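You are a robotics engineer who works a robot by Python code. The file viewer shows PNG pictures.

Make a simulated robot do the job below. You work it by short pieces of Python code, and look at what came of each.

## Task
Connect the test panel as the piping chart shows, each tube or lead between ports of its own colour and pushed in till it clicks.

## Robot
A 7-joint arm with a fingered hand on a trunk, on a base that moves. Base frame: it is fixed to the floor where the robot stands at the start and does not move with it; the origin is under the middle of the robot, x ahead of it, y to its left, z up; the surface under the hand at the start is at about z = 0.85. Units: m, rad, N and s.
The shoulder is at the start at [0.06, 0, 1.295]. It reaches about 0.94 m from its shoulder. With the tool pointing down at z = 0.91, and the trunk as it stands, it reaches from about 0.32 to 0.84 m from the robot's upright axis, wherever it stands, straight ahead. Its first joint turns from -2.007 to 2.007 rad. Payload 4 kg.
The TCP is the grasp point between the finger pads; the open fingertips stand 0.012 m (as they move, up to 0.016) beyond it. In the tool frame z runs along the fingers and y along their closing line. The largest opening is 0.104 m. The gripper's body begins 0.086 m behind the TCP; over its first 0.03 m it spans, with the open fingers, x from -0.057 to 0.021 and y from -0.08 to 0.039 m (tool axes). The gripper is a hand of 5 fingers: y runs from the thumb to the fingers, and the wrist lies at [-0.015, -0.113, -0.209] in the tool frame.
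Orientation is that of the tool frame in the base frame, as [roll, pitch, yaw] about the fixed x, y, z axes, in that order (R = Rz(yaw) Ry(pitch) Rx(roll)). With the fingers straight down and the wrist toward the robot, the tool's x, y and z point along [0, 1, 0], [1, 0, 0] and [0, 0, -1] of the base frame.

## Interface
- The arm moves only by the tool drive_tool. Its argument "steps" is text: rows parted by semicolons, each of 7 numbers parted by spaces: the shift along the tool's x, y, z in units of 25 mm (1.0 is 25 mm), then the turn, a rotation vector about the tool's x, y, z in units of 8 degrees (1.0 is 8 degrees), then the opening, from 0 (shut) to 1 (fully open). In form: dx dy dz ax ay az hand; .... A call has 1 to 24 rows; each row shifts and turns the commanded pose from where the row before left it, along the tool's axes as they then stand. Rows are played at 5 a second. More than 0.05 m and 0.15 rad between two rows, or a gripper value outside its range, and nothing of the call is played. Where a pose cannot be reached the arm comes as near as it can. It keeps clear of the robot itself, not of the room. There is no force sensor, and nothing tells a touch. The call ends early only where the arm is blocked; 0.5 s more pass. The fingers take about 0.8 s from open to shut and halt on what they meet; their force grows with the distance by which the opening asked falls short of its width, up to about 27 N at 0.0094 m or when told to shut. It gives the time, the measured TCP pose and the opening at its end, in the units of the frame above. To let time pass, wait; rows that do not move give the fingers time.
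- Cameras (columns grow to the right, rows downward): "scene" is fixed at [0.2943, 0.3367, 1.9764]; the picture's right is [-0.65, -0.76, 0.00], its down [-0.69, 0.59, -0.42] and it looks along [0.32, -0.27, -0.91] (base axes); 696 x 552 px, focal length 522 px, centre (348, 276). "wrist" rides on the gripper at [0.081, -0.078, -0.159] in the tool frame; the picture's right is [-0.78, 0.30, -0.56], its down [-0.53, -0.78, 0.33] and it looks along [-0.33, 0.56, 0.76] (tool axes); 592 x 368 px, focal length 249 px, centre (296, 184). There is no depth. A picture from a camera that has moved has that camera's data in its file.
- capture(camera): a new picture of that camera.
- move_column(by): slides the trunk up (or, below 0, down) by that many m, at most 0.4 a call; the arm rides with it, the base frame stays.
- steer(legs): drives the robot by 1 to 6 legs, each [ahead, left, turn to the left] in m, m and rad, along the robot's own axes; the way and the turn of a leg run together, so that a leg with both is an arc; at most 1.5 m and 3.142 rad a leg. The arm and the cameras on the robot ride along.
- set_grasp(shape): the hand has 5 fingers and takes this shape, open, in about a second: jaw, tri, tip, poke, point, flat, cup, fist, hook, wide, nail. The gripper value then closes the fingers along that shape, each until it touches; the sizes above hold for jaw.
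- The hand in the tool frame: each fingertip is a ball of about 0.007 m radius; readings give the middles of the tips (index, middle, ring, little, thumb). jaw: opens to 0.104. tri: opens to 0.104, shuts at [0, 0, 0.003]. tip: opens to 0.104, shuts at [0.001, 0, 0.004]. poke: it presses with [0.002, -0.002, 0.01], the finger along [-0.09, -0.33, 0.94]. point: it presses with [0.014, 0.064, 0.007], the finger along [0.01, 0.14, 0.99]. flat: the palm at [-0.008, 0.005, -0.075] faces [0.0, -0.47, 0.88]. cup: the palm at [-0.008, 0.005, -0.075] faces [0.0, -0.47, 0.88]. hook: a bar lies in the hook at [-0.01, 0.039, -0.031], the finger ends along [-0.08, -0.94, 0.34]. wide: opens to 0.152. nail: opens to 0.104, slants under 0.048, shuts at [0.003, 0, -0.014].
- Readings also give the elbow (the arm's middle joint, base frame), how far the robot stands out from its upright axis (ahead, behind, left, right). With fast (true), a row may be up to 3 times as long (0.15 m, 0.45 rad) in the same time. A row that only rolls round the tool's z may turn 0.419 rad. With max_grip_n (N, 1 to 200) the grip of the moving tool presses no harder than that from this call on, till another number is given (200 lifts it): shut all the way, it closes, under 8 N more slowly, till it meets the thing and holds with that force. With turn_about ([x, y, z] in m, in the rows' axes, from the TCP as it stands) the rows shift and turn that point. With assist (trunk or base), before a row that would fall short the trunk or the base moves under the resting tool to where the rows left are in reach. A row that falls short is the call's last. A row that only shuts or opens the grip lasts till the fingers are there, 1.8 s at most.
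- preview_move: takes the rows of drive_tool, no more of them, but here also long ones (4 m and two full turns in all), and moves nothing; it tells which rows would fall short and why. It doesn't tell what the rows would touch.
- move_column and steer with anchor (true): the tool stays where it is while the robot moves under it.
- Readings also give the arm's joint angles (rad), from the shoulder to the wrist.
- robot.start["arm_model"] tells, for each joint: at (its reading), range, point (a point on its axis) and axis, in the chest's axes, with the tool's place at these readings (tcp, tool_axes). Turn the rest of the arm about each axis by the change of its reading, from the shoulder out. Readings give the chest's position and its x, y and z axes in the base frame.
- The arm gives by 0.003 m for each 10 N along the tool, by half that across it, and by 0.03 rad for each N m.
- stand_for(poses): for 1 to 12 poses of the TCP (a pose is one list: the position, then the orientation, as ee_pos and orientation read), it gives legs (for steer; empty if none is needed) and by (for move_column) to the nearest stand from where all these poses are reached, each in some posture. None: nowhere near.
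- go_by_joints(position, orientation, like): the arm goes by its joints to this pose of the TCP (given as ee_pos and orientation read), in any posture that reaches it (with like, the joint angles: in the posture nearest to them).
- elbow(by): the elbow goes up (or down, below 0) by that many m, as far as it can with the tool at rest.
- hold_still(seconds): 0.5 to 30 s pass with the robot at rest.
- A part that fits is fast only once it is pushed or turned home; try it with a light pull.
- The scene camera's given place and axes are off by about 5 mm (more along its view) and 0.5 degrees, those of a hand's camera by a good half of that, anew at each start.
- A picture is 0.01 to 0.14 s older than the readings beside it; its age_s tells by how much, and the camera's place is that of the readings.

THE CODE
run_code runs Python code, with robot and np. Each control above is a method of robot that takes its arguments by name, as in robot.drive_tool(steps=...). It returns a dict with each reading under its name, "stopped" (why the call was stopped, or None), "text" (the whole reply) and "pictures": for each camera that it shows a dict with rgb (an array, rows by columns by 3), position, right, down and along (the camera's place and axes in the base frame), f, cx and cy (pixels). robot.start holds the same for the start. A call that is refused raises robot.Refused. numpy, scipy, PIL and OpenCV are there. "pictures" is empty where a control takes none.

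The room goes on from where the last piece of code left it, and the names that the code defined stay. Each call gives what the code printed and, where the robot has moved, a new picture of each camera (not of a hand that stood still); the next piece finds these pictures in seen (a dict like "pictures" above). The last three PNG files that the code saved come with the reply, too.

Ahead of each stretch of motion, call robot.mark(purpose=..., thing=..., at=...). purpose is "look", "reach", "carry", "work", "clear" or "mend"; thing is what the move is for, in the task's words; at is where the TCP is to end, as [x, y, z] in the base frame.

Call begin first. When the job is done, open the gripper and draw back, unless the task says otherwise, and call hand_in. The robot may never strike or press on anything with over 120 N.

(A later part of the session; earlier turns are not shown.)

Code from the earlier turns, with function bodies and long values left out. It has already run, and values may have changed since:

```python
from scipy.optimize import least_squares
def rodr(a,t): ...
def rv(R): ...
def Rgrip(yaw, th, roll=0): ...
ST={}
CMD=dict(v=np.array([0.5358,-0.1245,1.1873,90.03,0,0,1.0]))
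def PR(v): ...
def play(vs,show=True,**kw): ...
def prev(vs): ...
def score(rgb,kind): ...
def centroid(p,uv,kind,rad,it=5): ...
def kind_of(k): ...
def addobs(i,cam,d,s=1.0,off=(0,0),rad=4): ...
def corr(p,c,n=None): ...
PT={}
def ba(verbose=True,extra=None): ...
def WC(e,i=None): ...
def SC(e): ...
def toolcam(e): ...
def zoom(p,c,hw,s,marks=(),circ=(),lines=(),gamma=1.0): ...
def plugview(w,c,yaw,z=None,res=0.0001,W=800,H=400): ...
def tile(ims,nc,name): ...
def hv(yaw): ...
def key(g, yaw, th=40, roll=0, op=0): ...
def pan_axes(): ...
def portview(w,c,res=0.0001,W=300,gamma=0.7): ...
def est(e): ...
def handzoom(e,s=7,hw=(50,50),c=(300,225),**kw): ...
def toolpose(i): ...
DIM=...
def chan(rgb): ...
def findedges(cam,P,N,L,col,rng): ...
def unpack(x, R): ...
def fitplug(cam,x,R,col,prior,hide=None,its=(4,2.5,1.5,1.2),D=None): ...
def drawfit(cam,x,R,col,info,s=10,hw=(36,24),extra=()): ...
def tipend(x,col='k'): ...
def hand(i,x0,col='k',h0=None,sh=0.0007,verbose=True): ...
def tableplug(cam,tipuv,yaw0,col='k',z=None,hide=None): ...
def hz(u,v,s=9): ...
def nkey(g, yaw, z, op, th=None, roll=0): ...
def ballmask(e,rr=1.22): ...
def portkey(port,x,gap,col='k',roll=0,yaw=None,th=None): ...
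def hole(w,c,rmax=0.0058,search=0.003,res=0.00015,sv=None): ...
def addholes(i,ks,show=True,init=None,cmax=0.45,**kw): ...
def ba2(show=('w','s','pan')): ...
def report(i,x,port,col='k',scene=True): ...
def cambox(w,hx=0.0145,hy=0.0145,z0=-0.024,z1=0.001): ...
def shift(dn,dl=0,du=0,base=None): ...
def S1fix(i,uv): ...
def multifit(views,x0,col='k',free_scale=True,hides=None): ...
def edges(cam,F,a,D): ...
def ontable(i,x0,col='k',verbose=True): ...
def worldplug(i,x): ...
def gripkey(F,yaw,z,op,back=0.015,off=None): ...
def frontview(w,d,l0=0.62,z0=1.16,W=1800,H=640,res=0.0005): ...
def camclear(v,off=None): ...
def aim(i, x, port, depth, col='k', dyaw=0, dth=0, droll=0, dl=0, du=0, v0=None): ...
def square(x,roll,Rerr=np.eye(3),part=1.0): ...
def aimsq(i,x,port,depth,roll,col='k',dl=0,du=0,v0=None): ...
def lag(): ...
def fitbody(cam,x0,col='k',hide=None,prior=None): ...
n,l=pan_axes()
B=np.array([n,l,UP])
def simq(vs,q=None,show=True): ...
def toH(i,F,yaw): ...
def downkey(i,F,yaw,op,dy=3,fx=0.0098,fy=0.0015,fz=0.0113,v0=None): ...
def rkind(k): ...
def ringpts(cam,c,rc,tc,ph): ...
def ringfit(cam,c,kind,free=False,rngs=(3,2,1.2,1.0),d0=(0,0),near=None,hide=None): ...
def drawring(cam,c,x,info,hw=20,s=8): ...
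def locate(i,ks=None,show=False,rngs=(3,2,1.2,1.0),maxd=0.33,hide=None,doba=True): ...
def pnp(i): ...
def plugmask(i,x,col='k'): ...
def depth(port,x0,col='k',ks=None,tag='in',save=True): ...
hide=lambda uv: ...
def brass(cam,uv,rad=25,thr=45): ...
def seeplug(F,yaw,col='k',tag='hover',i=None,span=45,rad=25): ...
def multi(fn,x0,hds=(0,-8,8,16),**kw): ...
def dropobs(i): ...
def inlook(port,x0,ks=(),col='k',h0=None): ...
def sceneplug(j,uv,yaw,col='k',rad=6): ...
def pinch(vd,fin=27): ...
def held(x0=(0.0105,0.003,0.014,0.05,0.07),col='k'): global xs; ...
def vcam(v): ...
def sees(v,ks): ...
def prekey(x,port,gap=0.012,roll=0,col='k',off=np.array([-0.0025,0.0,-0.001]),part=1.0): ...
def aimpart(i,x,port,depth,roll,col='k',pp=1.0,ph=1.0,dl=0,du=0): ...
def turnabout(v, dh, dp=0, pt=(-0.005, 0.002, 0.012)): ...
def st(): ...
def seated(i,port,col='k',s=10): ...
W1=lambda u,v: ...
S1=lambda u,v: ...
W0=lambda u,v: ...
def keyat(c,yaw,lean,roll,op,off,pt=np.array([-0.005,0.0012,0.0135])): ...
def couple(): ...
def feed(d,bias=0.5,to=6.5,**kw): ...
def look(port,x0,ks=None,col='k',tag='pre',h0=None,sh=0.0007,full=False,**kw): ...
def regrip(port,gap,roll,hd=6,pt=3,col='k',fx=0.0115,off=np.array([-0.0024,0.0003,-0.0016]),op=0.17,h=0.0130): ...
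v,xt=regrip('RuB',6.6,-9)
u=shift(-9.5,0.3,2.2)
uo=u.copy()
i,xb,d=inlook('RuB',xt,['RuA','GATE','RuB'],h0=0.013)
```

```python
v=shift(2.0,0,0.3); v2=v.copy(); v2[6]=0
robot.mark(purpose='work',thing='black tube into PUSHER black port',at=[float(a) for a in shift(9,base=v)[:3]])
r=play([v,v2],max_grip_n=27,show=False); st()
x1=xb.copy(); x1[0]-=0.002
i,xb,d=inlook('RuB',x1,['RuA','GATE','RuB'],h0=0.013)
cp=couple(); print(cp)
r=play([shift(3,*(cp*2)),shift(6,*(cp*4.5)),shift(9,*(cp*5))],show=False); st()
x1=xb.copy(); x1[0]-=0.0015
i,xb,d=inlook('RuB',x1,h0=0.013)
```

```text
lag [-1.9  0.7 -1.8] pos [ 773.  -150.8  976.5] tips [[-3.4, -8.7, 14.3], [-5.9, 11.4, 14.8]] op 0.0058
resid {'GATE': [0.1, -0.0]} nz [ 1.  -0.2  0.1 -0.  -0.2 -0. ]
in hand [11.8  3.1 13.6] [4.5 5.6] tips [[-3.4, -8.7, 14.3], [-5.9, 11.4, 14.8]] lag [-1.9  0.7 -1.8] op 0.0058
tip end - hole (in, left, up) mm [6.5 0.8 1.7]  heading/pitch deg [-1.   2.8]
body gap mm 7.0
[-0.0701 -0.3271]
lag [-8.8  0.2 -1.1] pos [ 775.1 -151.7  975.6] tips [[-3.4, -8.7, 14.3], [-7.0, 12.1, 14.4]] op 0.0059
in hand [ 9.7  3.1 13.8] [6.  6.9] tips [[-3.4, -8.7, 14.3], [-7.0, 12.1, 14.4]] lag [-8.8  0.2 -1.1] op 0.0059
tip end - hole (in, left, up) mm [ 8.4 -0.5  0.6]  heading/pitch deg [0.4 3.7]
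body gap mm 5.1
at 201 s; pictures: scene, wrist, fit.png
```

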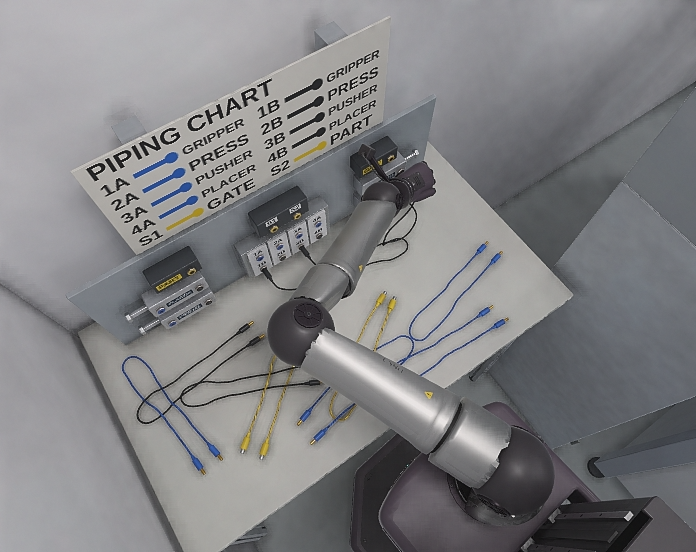

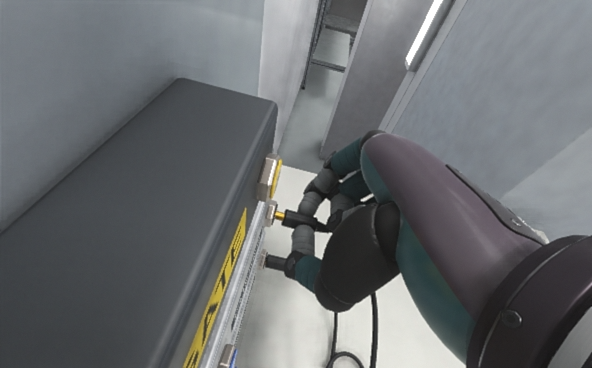

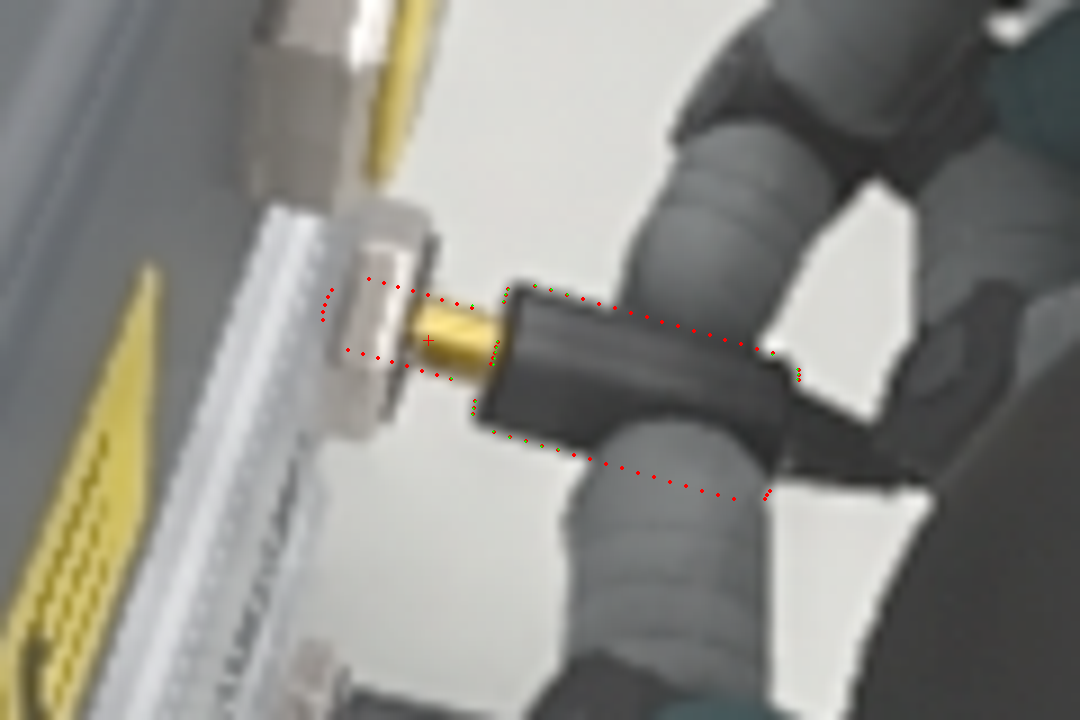

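```python
r=play([shift(0.5,0,1.5),shift(1,0,3.0)],show=False); st()
i,xb,d=inlook('RuB',xb,h0=0.013)
```

```text
lag [-9.2 -0.3 -2.2] pos [ 775.8 -152.2  977.5] tips [[-3.4, -8.7, 14.3], [-7.4, 12.5, 13.6]] op 0.0058
in hand [ 8.9  3.5 13.6] [6.8 5.5] tips [[-3.4, -8.7, 14.3], [-7.4, 12.5, 13.6]] lag [-9.2 -0.3 -2.2] op 0.0058
tip end - hole (in, left, up) mm [9.2 0.2 1.6]  heading/pitch deg [1.  2.1]
body gap mm 4.3
at 201 s; pictures: scene, wrist, fit.png
```

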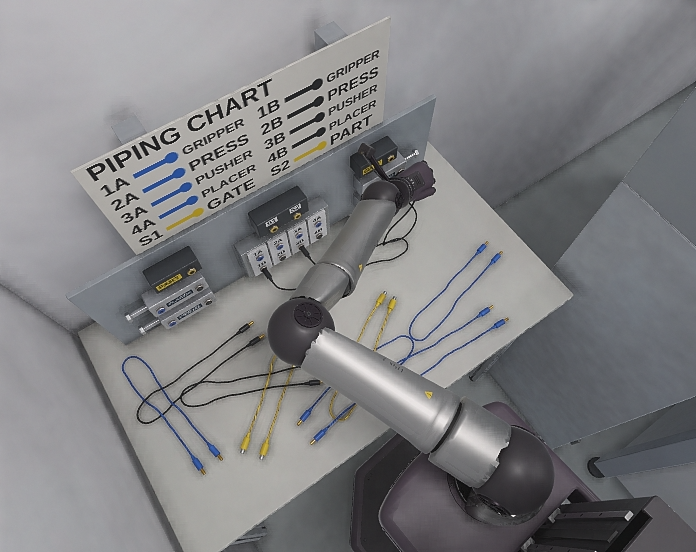

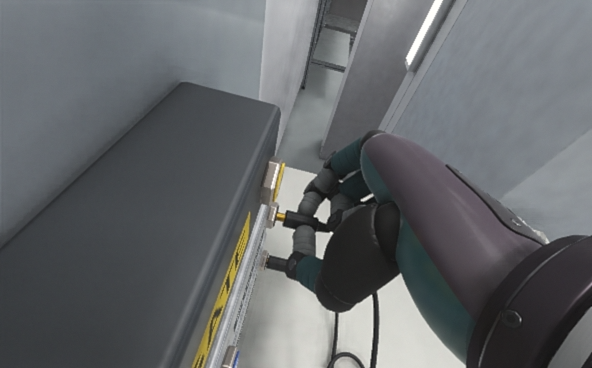

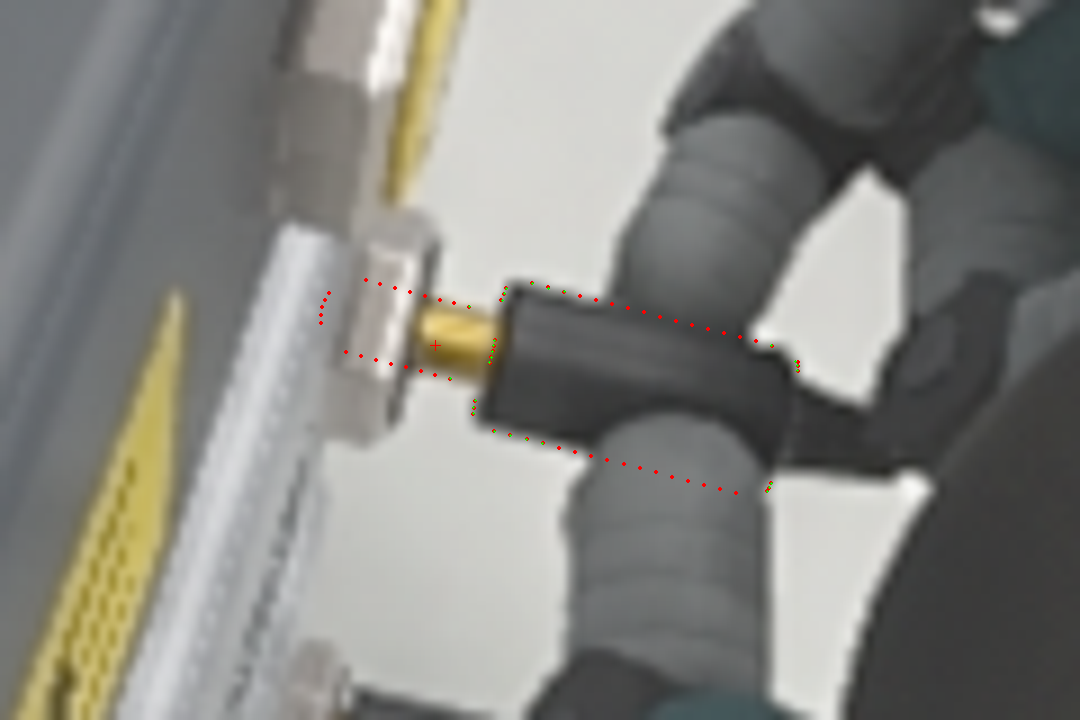

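```python
r=play([shift(2,0,-0.2),shift(4,0,-0.4)],show=False); st()
i,xb,d=inlook('RuB',xb,h0=0.013)
```

```text
lag [-11.1  -0.9  -2.5] pos [ 777.9 -152.7  976.8] tips [[-3.4, -8.7, 14.3], [-8.6, 11.4, 12.9]] op 0.0058
in hand [ 7.7  3.  12. ] [8.  4.5] tips [[-3.4, -8.7, 14.3], [-8.6, 11.4, 12.9]] lag [-11.1  -0.9  -2.5] op 0.0058
tip end - hole (in, left, up) mm [ 9.6 -1.   0.4]  heading/pitch deg [1.9 1. ]
body gap mm 3.9
at 202 s; pictures: scene, wrist, fit.png
```

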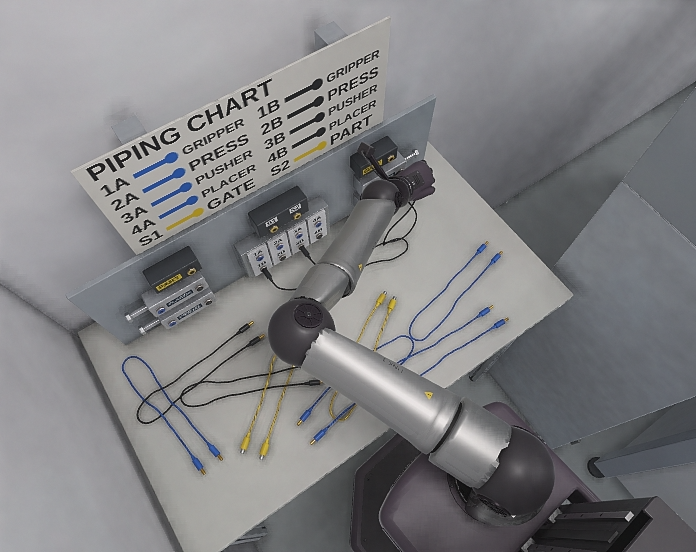

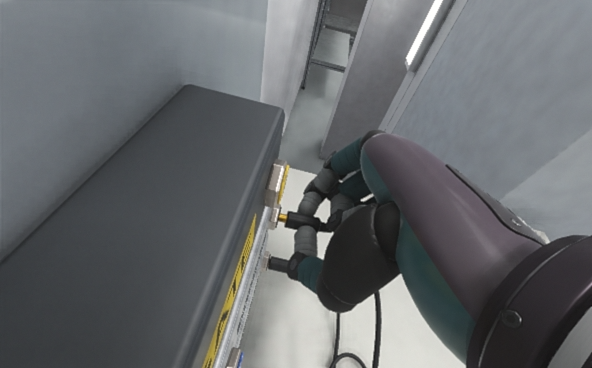

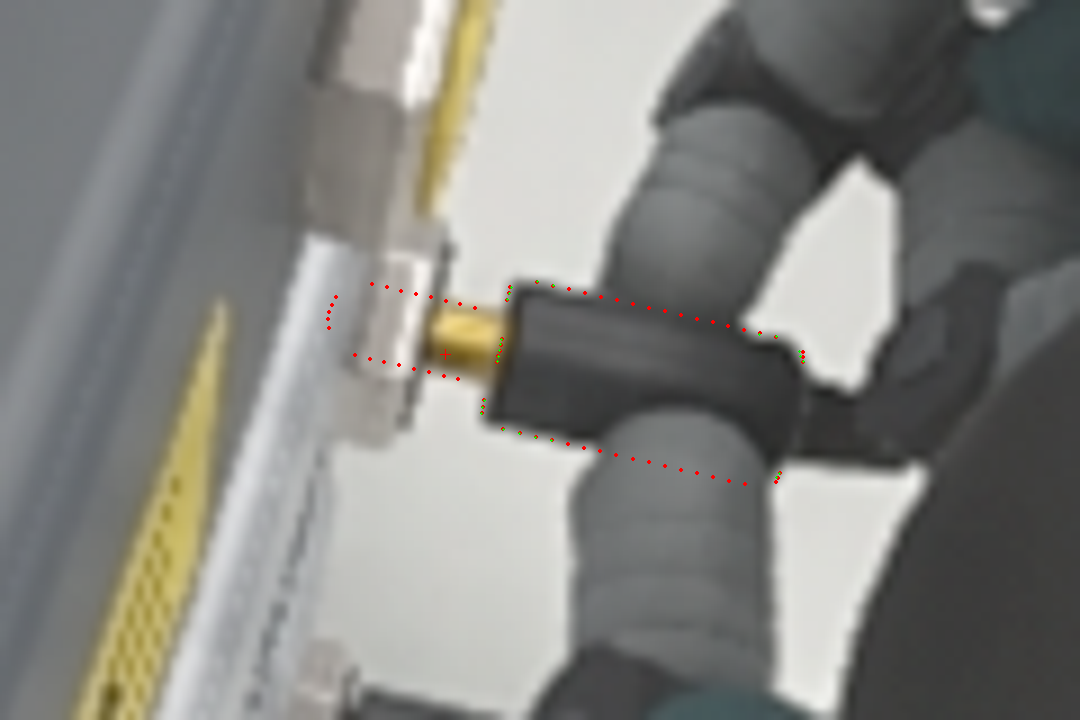

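```python
base=CMD['v'].copy(); n0=(B@ST['p'])[0]
for dl,du in [(2.2,-1.0),(1.8,-3.5),(0,-5),(-2.2,-3.5),(-2.2,-1.0)]:
    r=play([shift(0,dl,du,base=base)],show=False); print(dl,du,end=' '); st()
    if (B@ST['p'])[0]-n0>0.002: break
i,xb,d=inlook('RuB',xb,h0=0.013)
```

```text
2.2 -1.0 lag [-10.8  -2.7  -1.6] pos [ 778.1 -152.4  976.7] tips [[-3.4, -8.7, 14.3], [-8.6, 11.4, 12.9]] op 0.0059
1.8 -3.5 lag [-10.9  -2.2   1.6] pos [ 778.  -152.3  977.4] tips [[-3.4, -8.7, 14.3], [-8.6, 11.4, 12.9]] op 0.0063
0 -5 lag [-10.8  -0.5   2.8] pos [ 778.1 -152.4  977.1] tips [[-3.4, -8.7, 14.3], [-8.6, 11.4, 12.9]] op 0.0066
-2.2 -3.5 lag [-11.5   1.2   0.4] pos [ 777.5 -152.9  976.2] tips [[-3.8, -8.6, 15.2], [-9.5, 11.8, 12.9]] op 0.0069
-2.2 -1.0 lag [-11.4   1.   -1.9] pos [ 777.5 -153.1  976.4] tips [[-3.8, -8.6, 15.2], [-9.5, 11.8, 12.9]] op 0.0069
in hand [ 7.2  3.1 12.8] [7.3 4.9] tips [[-3.8, -8.6, 15.2], [-9.5, 11.8, 12.9]] lag [-11.4   1.   -1.9] op 0.0069
tip end - hole (in, left, up) mm [ 9.1 -1.2 -0.1]  heading/pitch deg [1.4 1.6]
body gap mm 4.4
at 205 s; pictures: scene, wrist, fit.png
```

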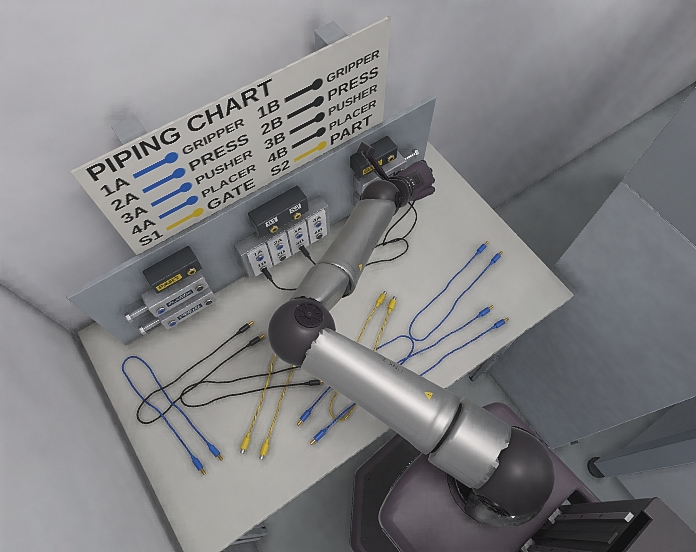

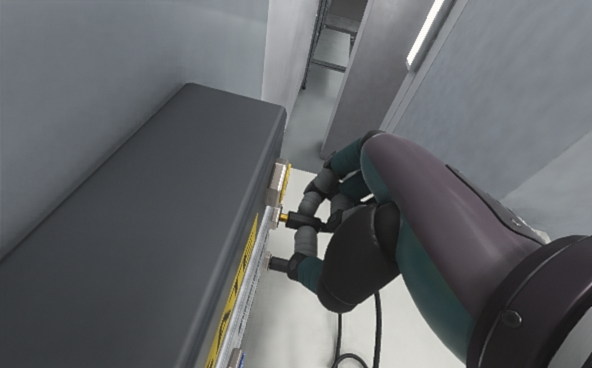

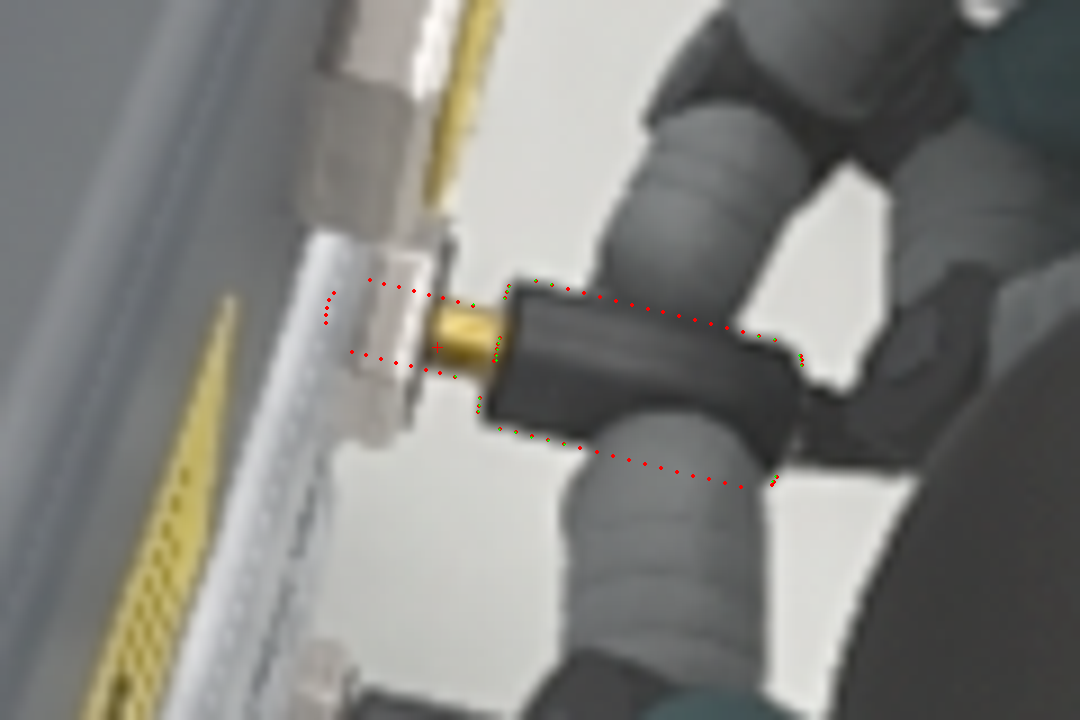

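```python
r=play([shift(1,0,-2.5,base=base),shift(3.5,0,-3.2,base=base)],show=False,max_grip_n=200); st()
i,xb,d=inlook('RuB',xb,h0=0.013)
```

```text
lag [-12.3  -1.5  -0.7] pos [ 780.1 -153.4  975.4] tips [[-3.8, -8.6, 15.2], [-10.2, 10.6, 14.4]] op 0.0069
in hand [ 6.6  2.9 12.5] [7.5 4.6] tips [[-3.8, -8.6, 15.2], [-10.2, 10.6, 14.4]] lag [-12.3  -1.5  -0.7] op 0.0069
tip end - hole (in, left, up) mm [ 9.5 -0.2  0. ]  heading/pitch deg [1.3 1.3]
body gap mm 3.9
at 205 s; pictures: scene, wrist, fit.png
```

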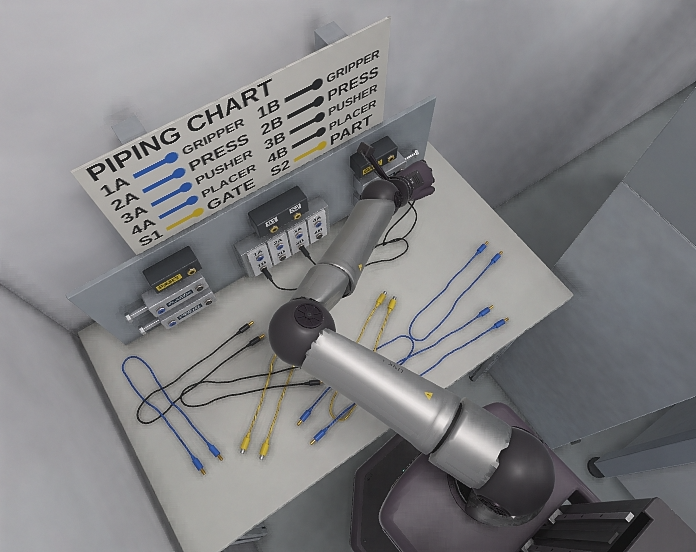

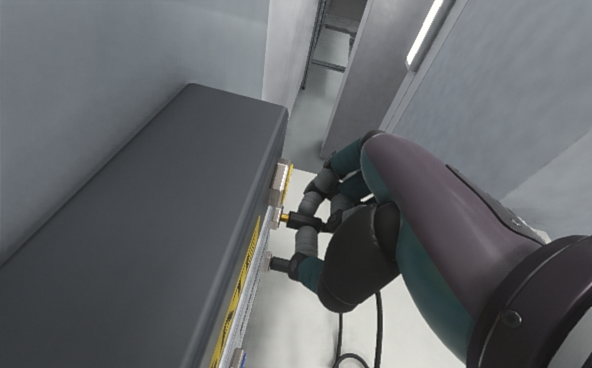

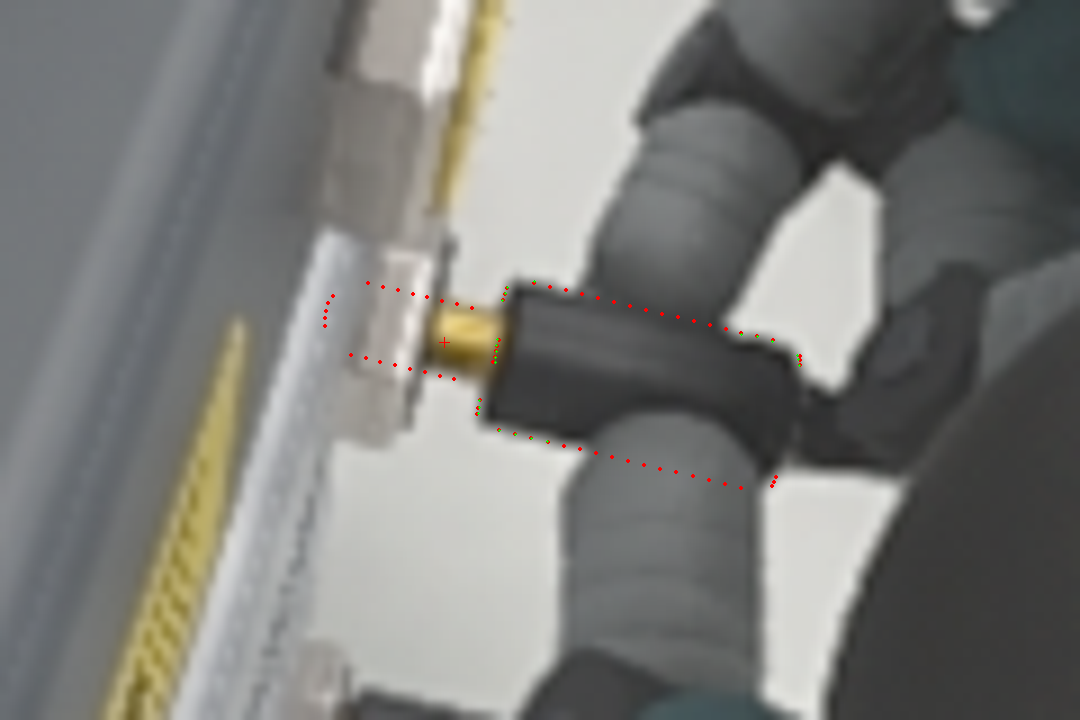

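```python
v0=shift(-1,0,0); n0=(B@ST['p'])[0]
v1=shift(0,0.8,0,base=turnabout(v0,2.5,pt=(-0.0195,0.002,0.012))); v2=shift(0,1.5,0,base=turnabout(v0,5,pt=(-0.0195,0.002,0.012)))
v1=shift(0,0.8,0,base=turnabout(v0,2.5,pt=(-0.007,0.002,0.012))); v2=shift(0,1.5,0,base=turnabout(v0,5,pt=(-0.007,0.002,0.012)))
print(camclear(v2))
r=play([v1,v2],show=False); st()
x1=xb.copy(); x1[3]+=0.06; x1[1]+=0.0008
i,xb,d=inlook('RuB',x1,h0=0.0125)
```

```text
15.2
lag [-10.6  -1.8  -0.7] pos [ 780.6 -152.7  975.5] tips [[-3.8, -8.6, 15.2], [-10.2, 10.6, 14.4]] op 0.0069
in hand [ 5.8  3.1 12.1] [10.9  4.7] tips [[-3.8, -8.6, 15.2], [-10.2, 10.6, 14.4]] lag [-10.6  -1.8  -0.7] op 0.0069
tip end - hole (in, left, up) mm [ 9.7  0.5 -1.9]  heading/pitch deg [-0.1  1.5]
body gap mm 3.8
at 206 s; pictures: scene, wrist, fit.png
```

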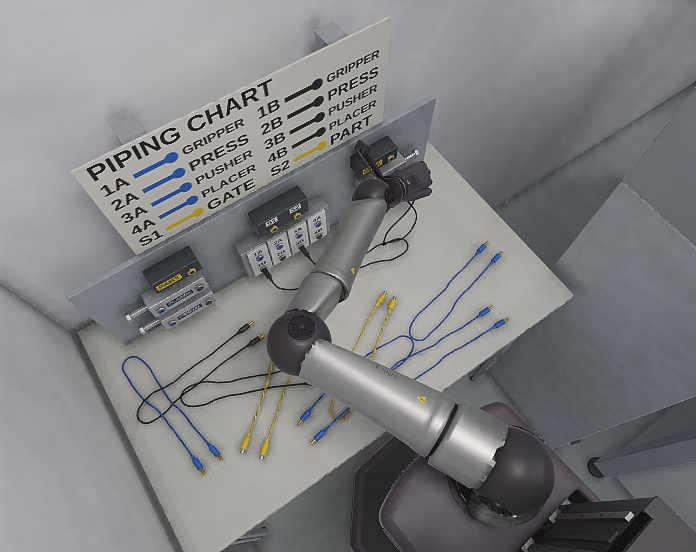

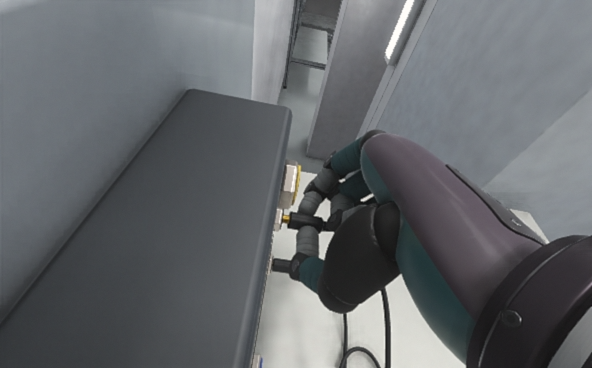

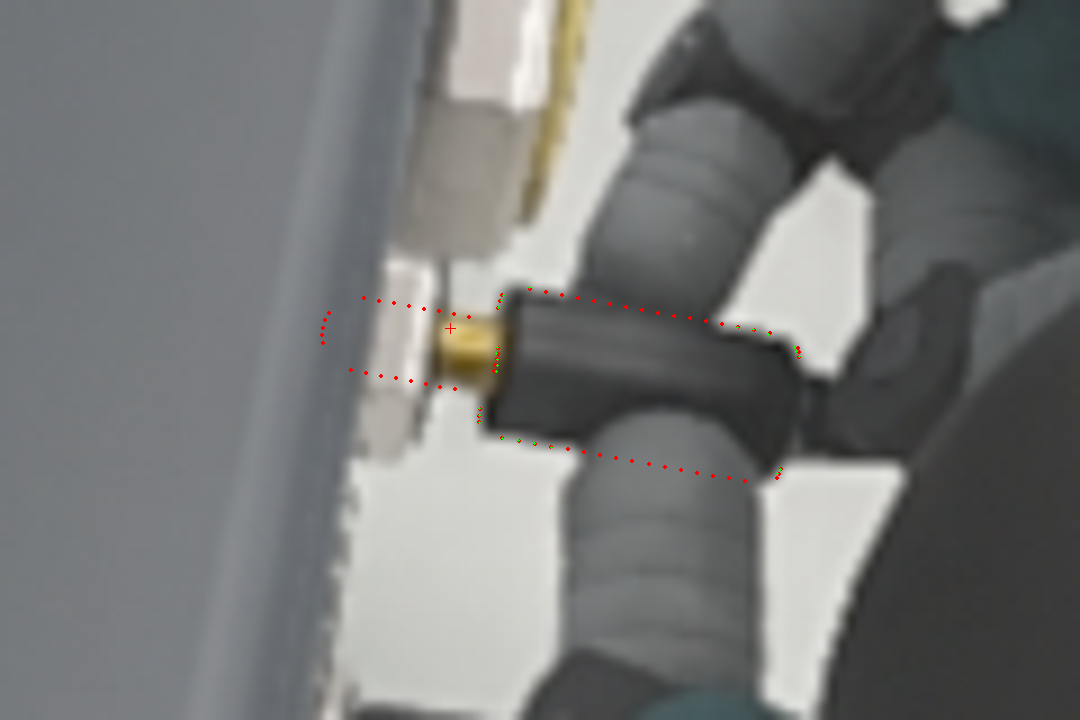

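```python
def twist(v,port,deg,off=np.array([0,0.0003,-0.0016])):
    p,R=PR(v); c=PT[port]-B.T@off; Q=rodr(n,np.radians(deg)); R2=Q@R
    s=least_squares(lambda u:rv(Rgrip(*u).T@R2),np.array(v[3:6])+[0,0,deg]); o=np.array(v,float); o[3:6]=s.x; o[:3]=c+Q@(p-c); return o
v0=CMD['v'].copy(); vs=[shift(k*0.4,base=twist(v0,'RuB',k*7)) for k in (1,2,3)]; print([camclear(shift(-5,base=v)) for v in vs]); prev(vs)
r=play(vs,show=True); st()
i,xb,d=inlook('RuB',xb,h0=0.0125)
```

```text
[np.float64(19.8), np.float64(19.4), np.float64(19.0)]
3 rows: every row is in reach
fingertips at the last pose, as now bent (base frame): [[0.764, -0.24, 0.987], [0.736, -0.228, 1.023], [0.721, -0.22, 1.023], [0.709, -0.216, 1.022], [0.764, -0.22, 0.991]]
t 207.5 pos [ 0.7613 -0.2301  0.9753] err mm [-10.8  -0.2  -0.5] deg [-0.23  0.14 -0.31] open 0.0069 q [-0.12  1.29 -1.11  1.33  1.    0.63  1.09] elb [0.5319, 0.1581, 1.2993] chest [0.1393, 0.1206, 1.204]
lag [-10.7  -1.3  -0.5] pos [ 781.6 -146.8  975.3] tips [[-4.2, -7.6, 14.4], [-11.1, 10.8, 13.8]] op 0.0069
in hand [ 4.7  3.6 12.5] [13.4  3.1] tips [[-4.2, -7.6, 14.4], [-11.1, 10.8, 13.8]] lag [-10.7  -1.3  -0.5] op 0.0069
tip end - hole (in, left, up) mm [ 9.4  0.8 -1.6]  heading/pitch deg [1.9 0.4]
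body gap mm 4.0
at 208 s; pictures: scene, wrist, fit.png
```

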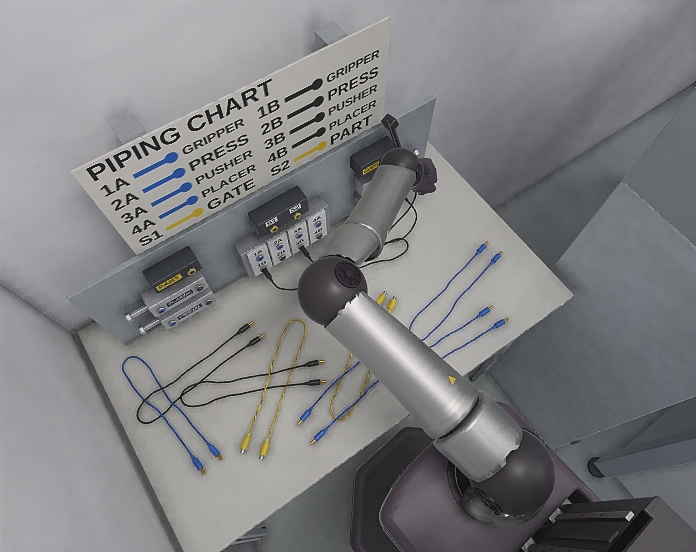

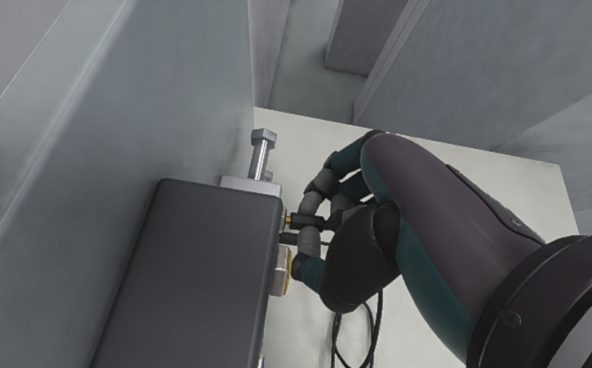

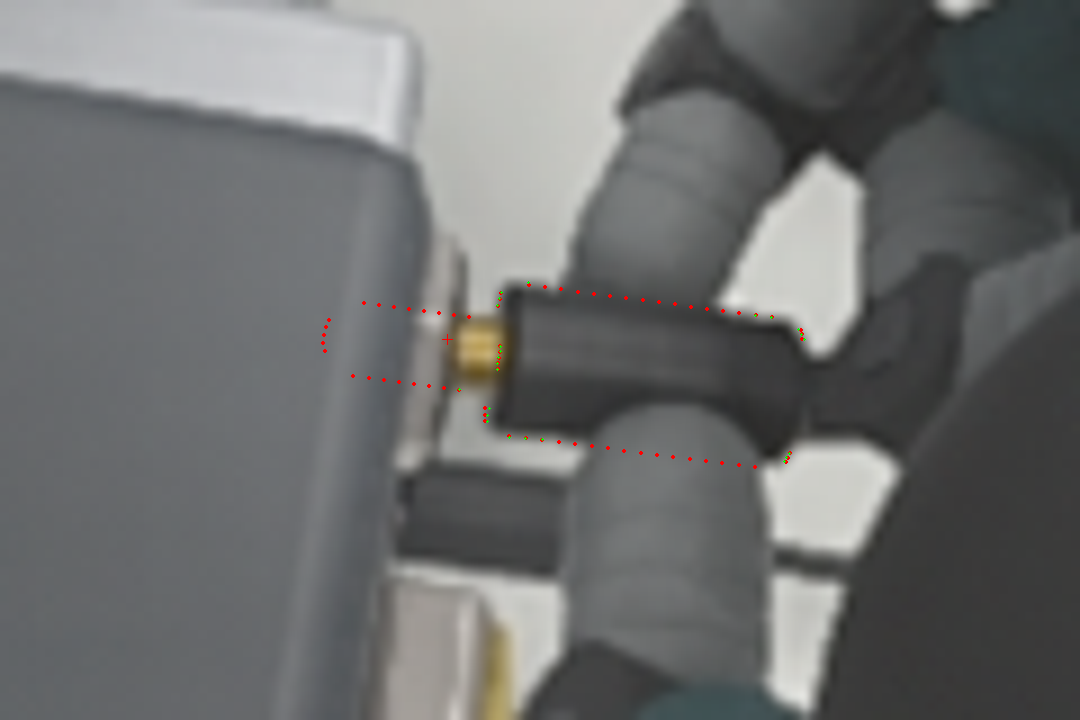

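```python
def behind(port,gap,roll,hd=11,pt=3,col='k',off=np.array([-0.0016,0.0003,-0.0016]),op=0.17,h=0.0135,clear=0.0065):
    L=DIM[col]['lb']+clear; a=np.array([np.cos(np.radians(pt))*np.cos(np.radians(hd)),np.cos(np.radians(pt))*np.sin(np.radians(hd)),np.sin(np.radians(pt))])
    xt=np.r_[np.array([-0.0045,0.0017,h])+L*a,np.radians(hd),np.radians(pt)]
    v=prekey(xt,port,gap=gap*1e-3-DIM[col]['lt'],roll=roll,col=col,off=B.T@off); v[6]=op; return v,xt
v,xt=behind('RuB',3.9,10); print(v.round(4),(B@(v[:3]-CMD['v'][:3])*1e3).round(1),CMD['v'][3:6])
u=shift(-9,-1,0); uo=u.copy(); uo[6]=0.17
robot.mark(purpose='work',thing='black tube into PUSHER black port',at=[float(a) for a in shift(6,base=v)[:3]])
r=play([shift(-5,-0.5,0),u,uo,(uo+v)/2,v])
i,xb,d=inlook('RuB',xt,h0=xt[2]-0.0105*np.sin(xt[4]))
```

```text
[  0.741   -0.2282   0.9768 -17.337   24.9826  10.       0.17  ] [-31.2  -1.6   1. ] [-17.3919  24.6877  11.4655]
t 210.2 pos [ 0.7397 -0.2282  0.975 ] err mm [-1.3 -0.  -1.8] deg [ 0.07 -0.03 -0.  ] open 0.018 q [-0.15  1.26 -1.1   1.45  1.06  0.56  0.99] elb [0.5264, 0.1734, 1.3159] chest [0.1424, 0.1197, 1.2054]
in hand [27.1  7.8 15.1] [11.1  3. ] tips [[-4.0, -15.8, 13.3], [-6.1, 17.2, 13.6]] lag [-1.2 -0.2 -1.8] op 0.018
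tip end - hole (in, left, up) mm [10.8  0.9  0.8]  heading/pitch deg [-0.   0.1]
body gap mm 2.7
at 210 s; pictures: scene, wrist, fit.png
```

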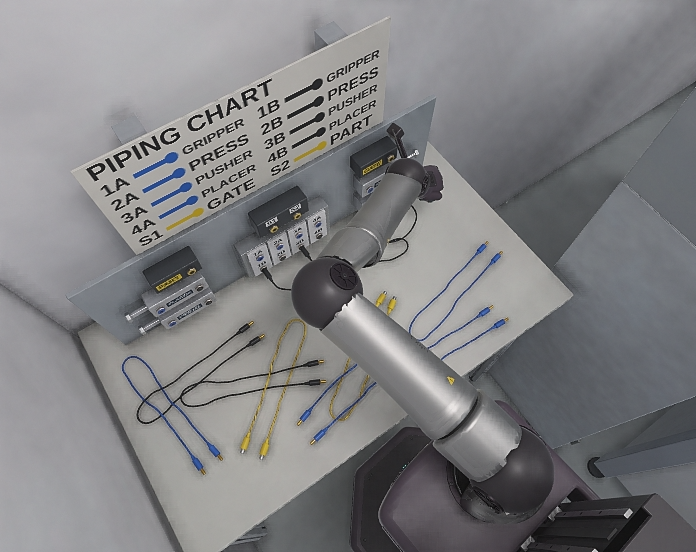

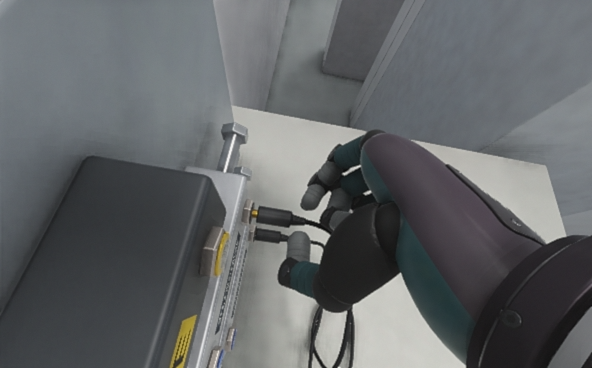

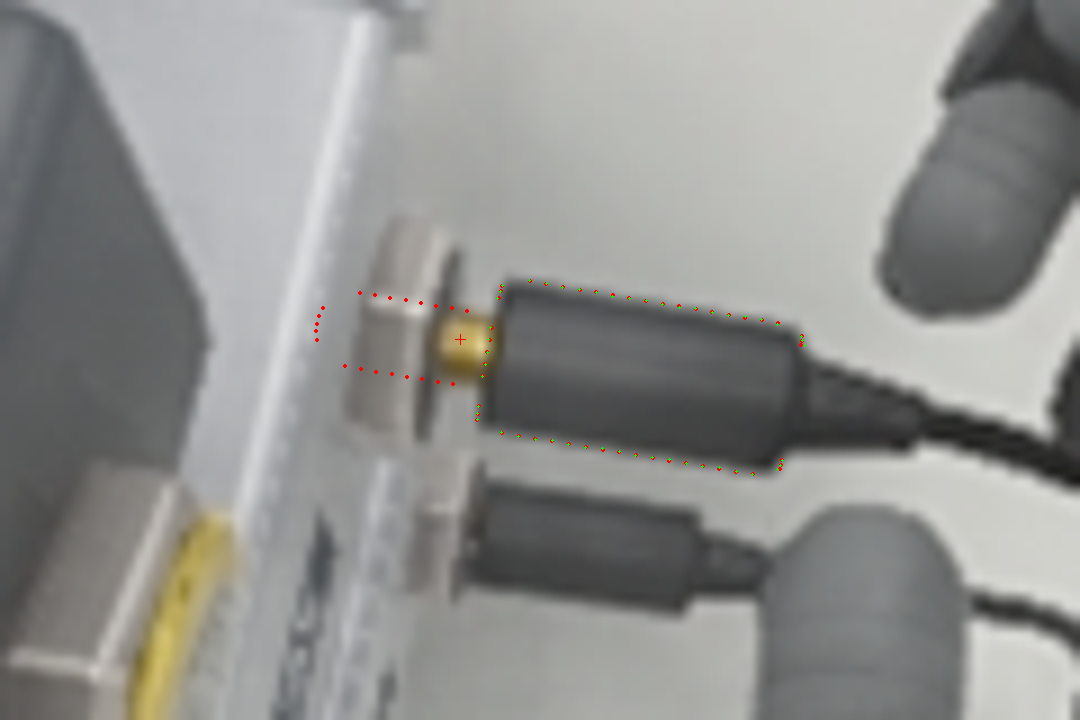

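```python
v=shift(2.8,0,0); v2=v.copy(); v2[6]=0
r=play([v,v2],max_grip_n=27,show=False); st()
cp=couple(); print(cp)
r=play([shift(3,*(cp*1)),shift(6,*(cp*3)),shift(9,*(cp*5))],show=False); st()
x1=xb.copy(); x1[0]-=0.005; x1[1]-=0.001
i,xb,d=inlook('RuB',x1,['RuA','GATE','RuB'],h0=0.0145)
```

```text
lag [-4.1 -1.7 -2.3] pos [ 759.9 -148.7  974.5] tips [[0.9, -5.1, 15.5], [-5.4, 11.0, 14.2]] op 0.0001
[ 0.027  -0.3315]
lag [-7.8 -0.9 -4.9] pos [ 765.2 -147.9  970.2] tips [[-3.6, -2.9, 14.6], [-8.7, 6.0, 14.1]] op 0.0001
in hand [21.4  8.3 20.4] [14.7  2.3] tips [[-3.6, -2.9, 14.6], [-8.7, 6.0, 14.1]] lag [-7.8 -0.9 -4.9] op 0.0001
tip end - hole (in, left, up) mm [11.1  0.5  1.6]  heading/pitch deg [3.3 0. ]
body gap mm 2.4
at 213 s; pictures: scene, wrist, fit.png
```

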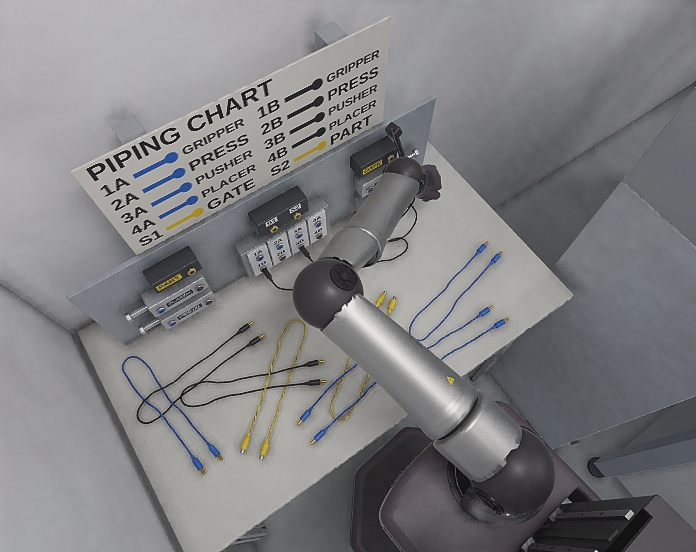

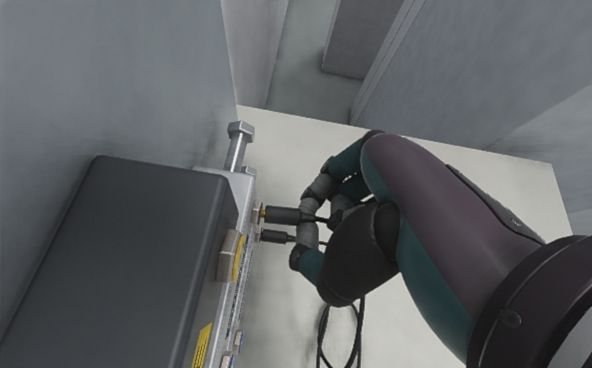

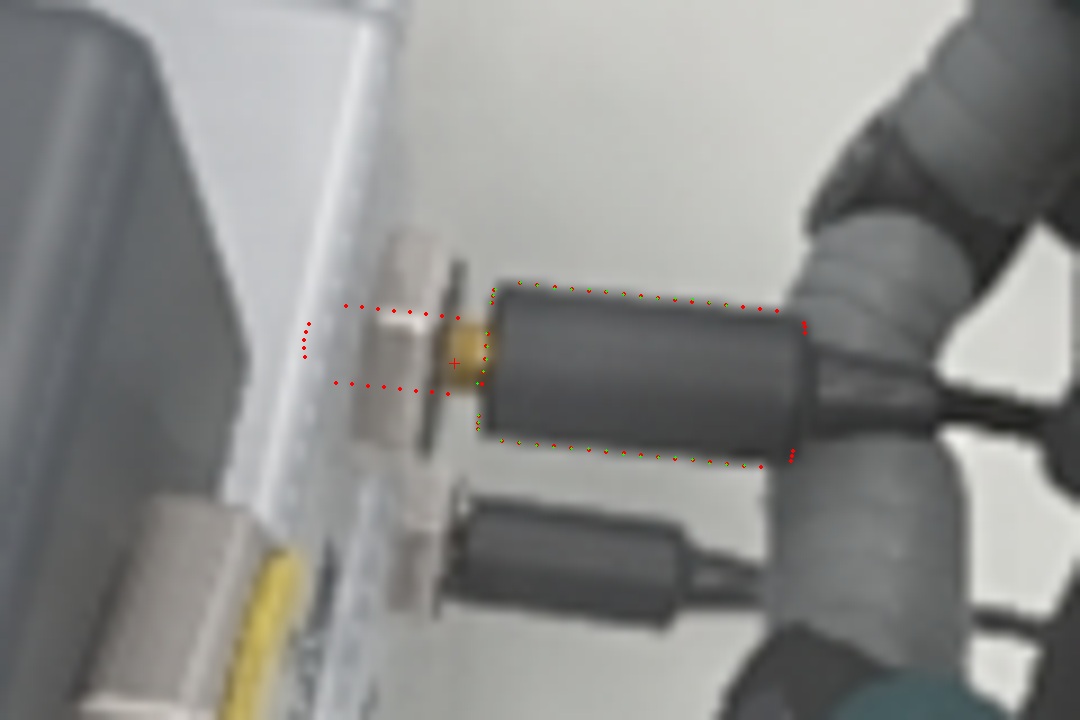

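```python
v,xt=behind('RuB',3.5,10,hd=11,clear=0.0015,h=0.0125); print(v.round(4),(B@(v[:3]-CMD['v'][:3])*1e3).round(1))
u=shift(-7,0,0.5); uo=u.copy(); uo[6]=0.18; v[6]=0.18
r=play([u,uo,v],max_grip_n=200)
i,xb,d=inlook('RuB',xt,['RuA','GATE','RuB'],h0=xt[2]-0.0105*np.sin(xt[4])); print(xt[:3]*1e3)
```

```text
[  0.7464  -0.2289   0.9778 -17.337   24.9826  10.       0.17  ] [-6.3 -0.3  2.6]
t 215.0 pos [ 0.7454 -0.229   0.976 ] err mm [-1.  -0.1 -1.8] deg [ 0.17 -0.07 -0.07] open 0.0196 q [-0.15  1.26 -1.1   1.43  1.05  0.57  1.02] elb [0.53, 0.1651, 1.3123] chest [0.142, 0.1199, 1.206]
resid {'GATE': [0.0, -0.0]} nz [ 1.  -0.   0.2 -0.  -0.2  0.1]
in hand [21.4  6.5 14.1] [11.3  2. ] tips [[-4.6, -16.9, 13.7], [-5.0, 17.5, 15.7]] lag [-0.9 -0.2 -1.8] op 0.0196
tip end - hole (in, left, up) mm [ 9.6 -0.  -0.7]  heading/pitch deg [ 0.3 -0.9]
body gap mm 3.9
[19.5522  6.3753 13.7841]
at 215 s; pictures: scene, wrist, fit.png
```

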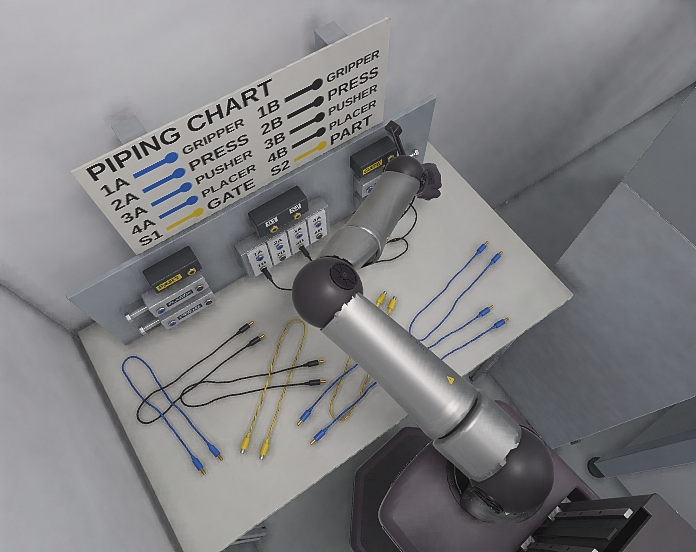

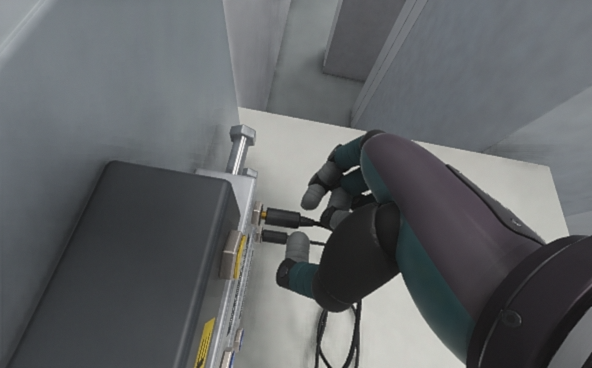

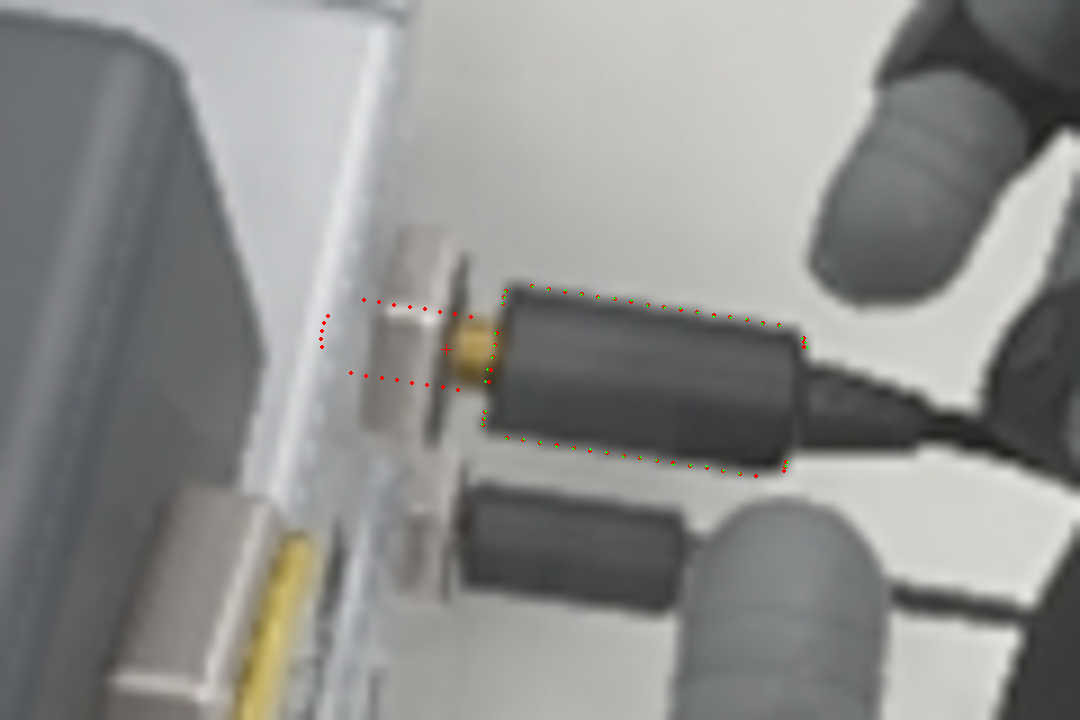

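```python
v=shift(2.5,0,0.9); v2=v.copy(); v2[6]=0
r=play([v,v2],max_grip_n=27,show=False); st()
x1=xb.copy(); x1[0]-=0.002
i,xb,d=inlook('RuB',x1,['RuA','GATE','RuB'],h0=0.0135)
r=play([shift(3,*(cp*1.5)),shift(6,*(cp*3)),shift(10,*(cp*5))],show=False); st()
x1=xb.copy(); x1[0]-=0.002
i,xb,d=inlook('RuB',x1,['RuA','GATE','RuB'],h0=0.0135)
```

```text
lag [-2.4 -0.1 -0.7] pos [ 766.7 -147.4  978. ] tips [[-4.1, -8.6, 13.6], [-6.4, 11.9, 14.2]] op 0.0054
in hand [19.8  6.2 13.7] [10.6  1.7] tips [[-4.1, -8.6, 13.6], [-6.4, 11.9, 14.2]] lag [-2.4 -0.1 -0.7] op 0.0054
tip end - hole (in, left, up) mm [10.4 -0.   0.5]  heading/pitch deg [-0.1 -1.2]
body gap mm 3.0
lag [-9.4 -0.4 -2. ] pos [ 769.8 -147.5  975. ] tips [[-4.2, -8.1, 15.6], [-7.4, 11.9, 14.3]] op 0.0056
fit failed Singular matrix
in hand [17.8  6.2 13.7] [10.6  1.7] tips [[-4.2, -8.1, 15.6], [-7.4, 11.9, 14.3]] lag [-9.4 -0.4 -2. ] op 0.0056
tip end - hole (in, left, up) mm [11.3 -0.3 -1.8]  heading/pitch deg [-0.4 -1.4]
body gap mm 2.2
at 218 s; pictures: scene, wrist, fit.png
```

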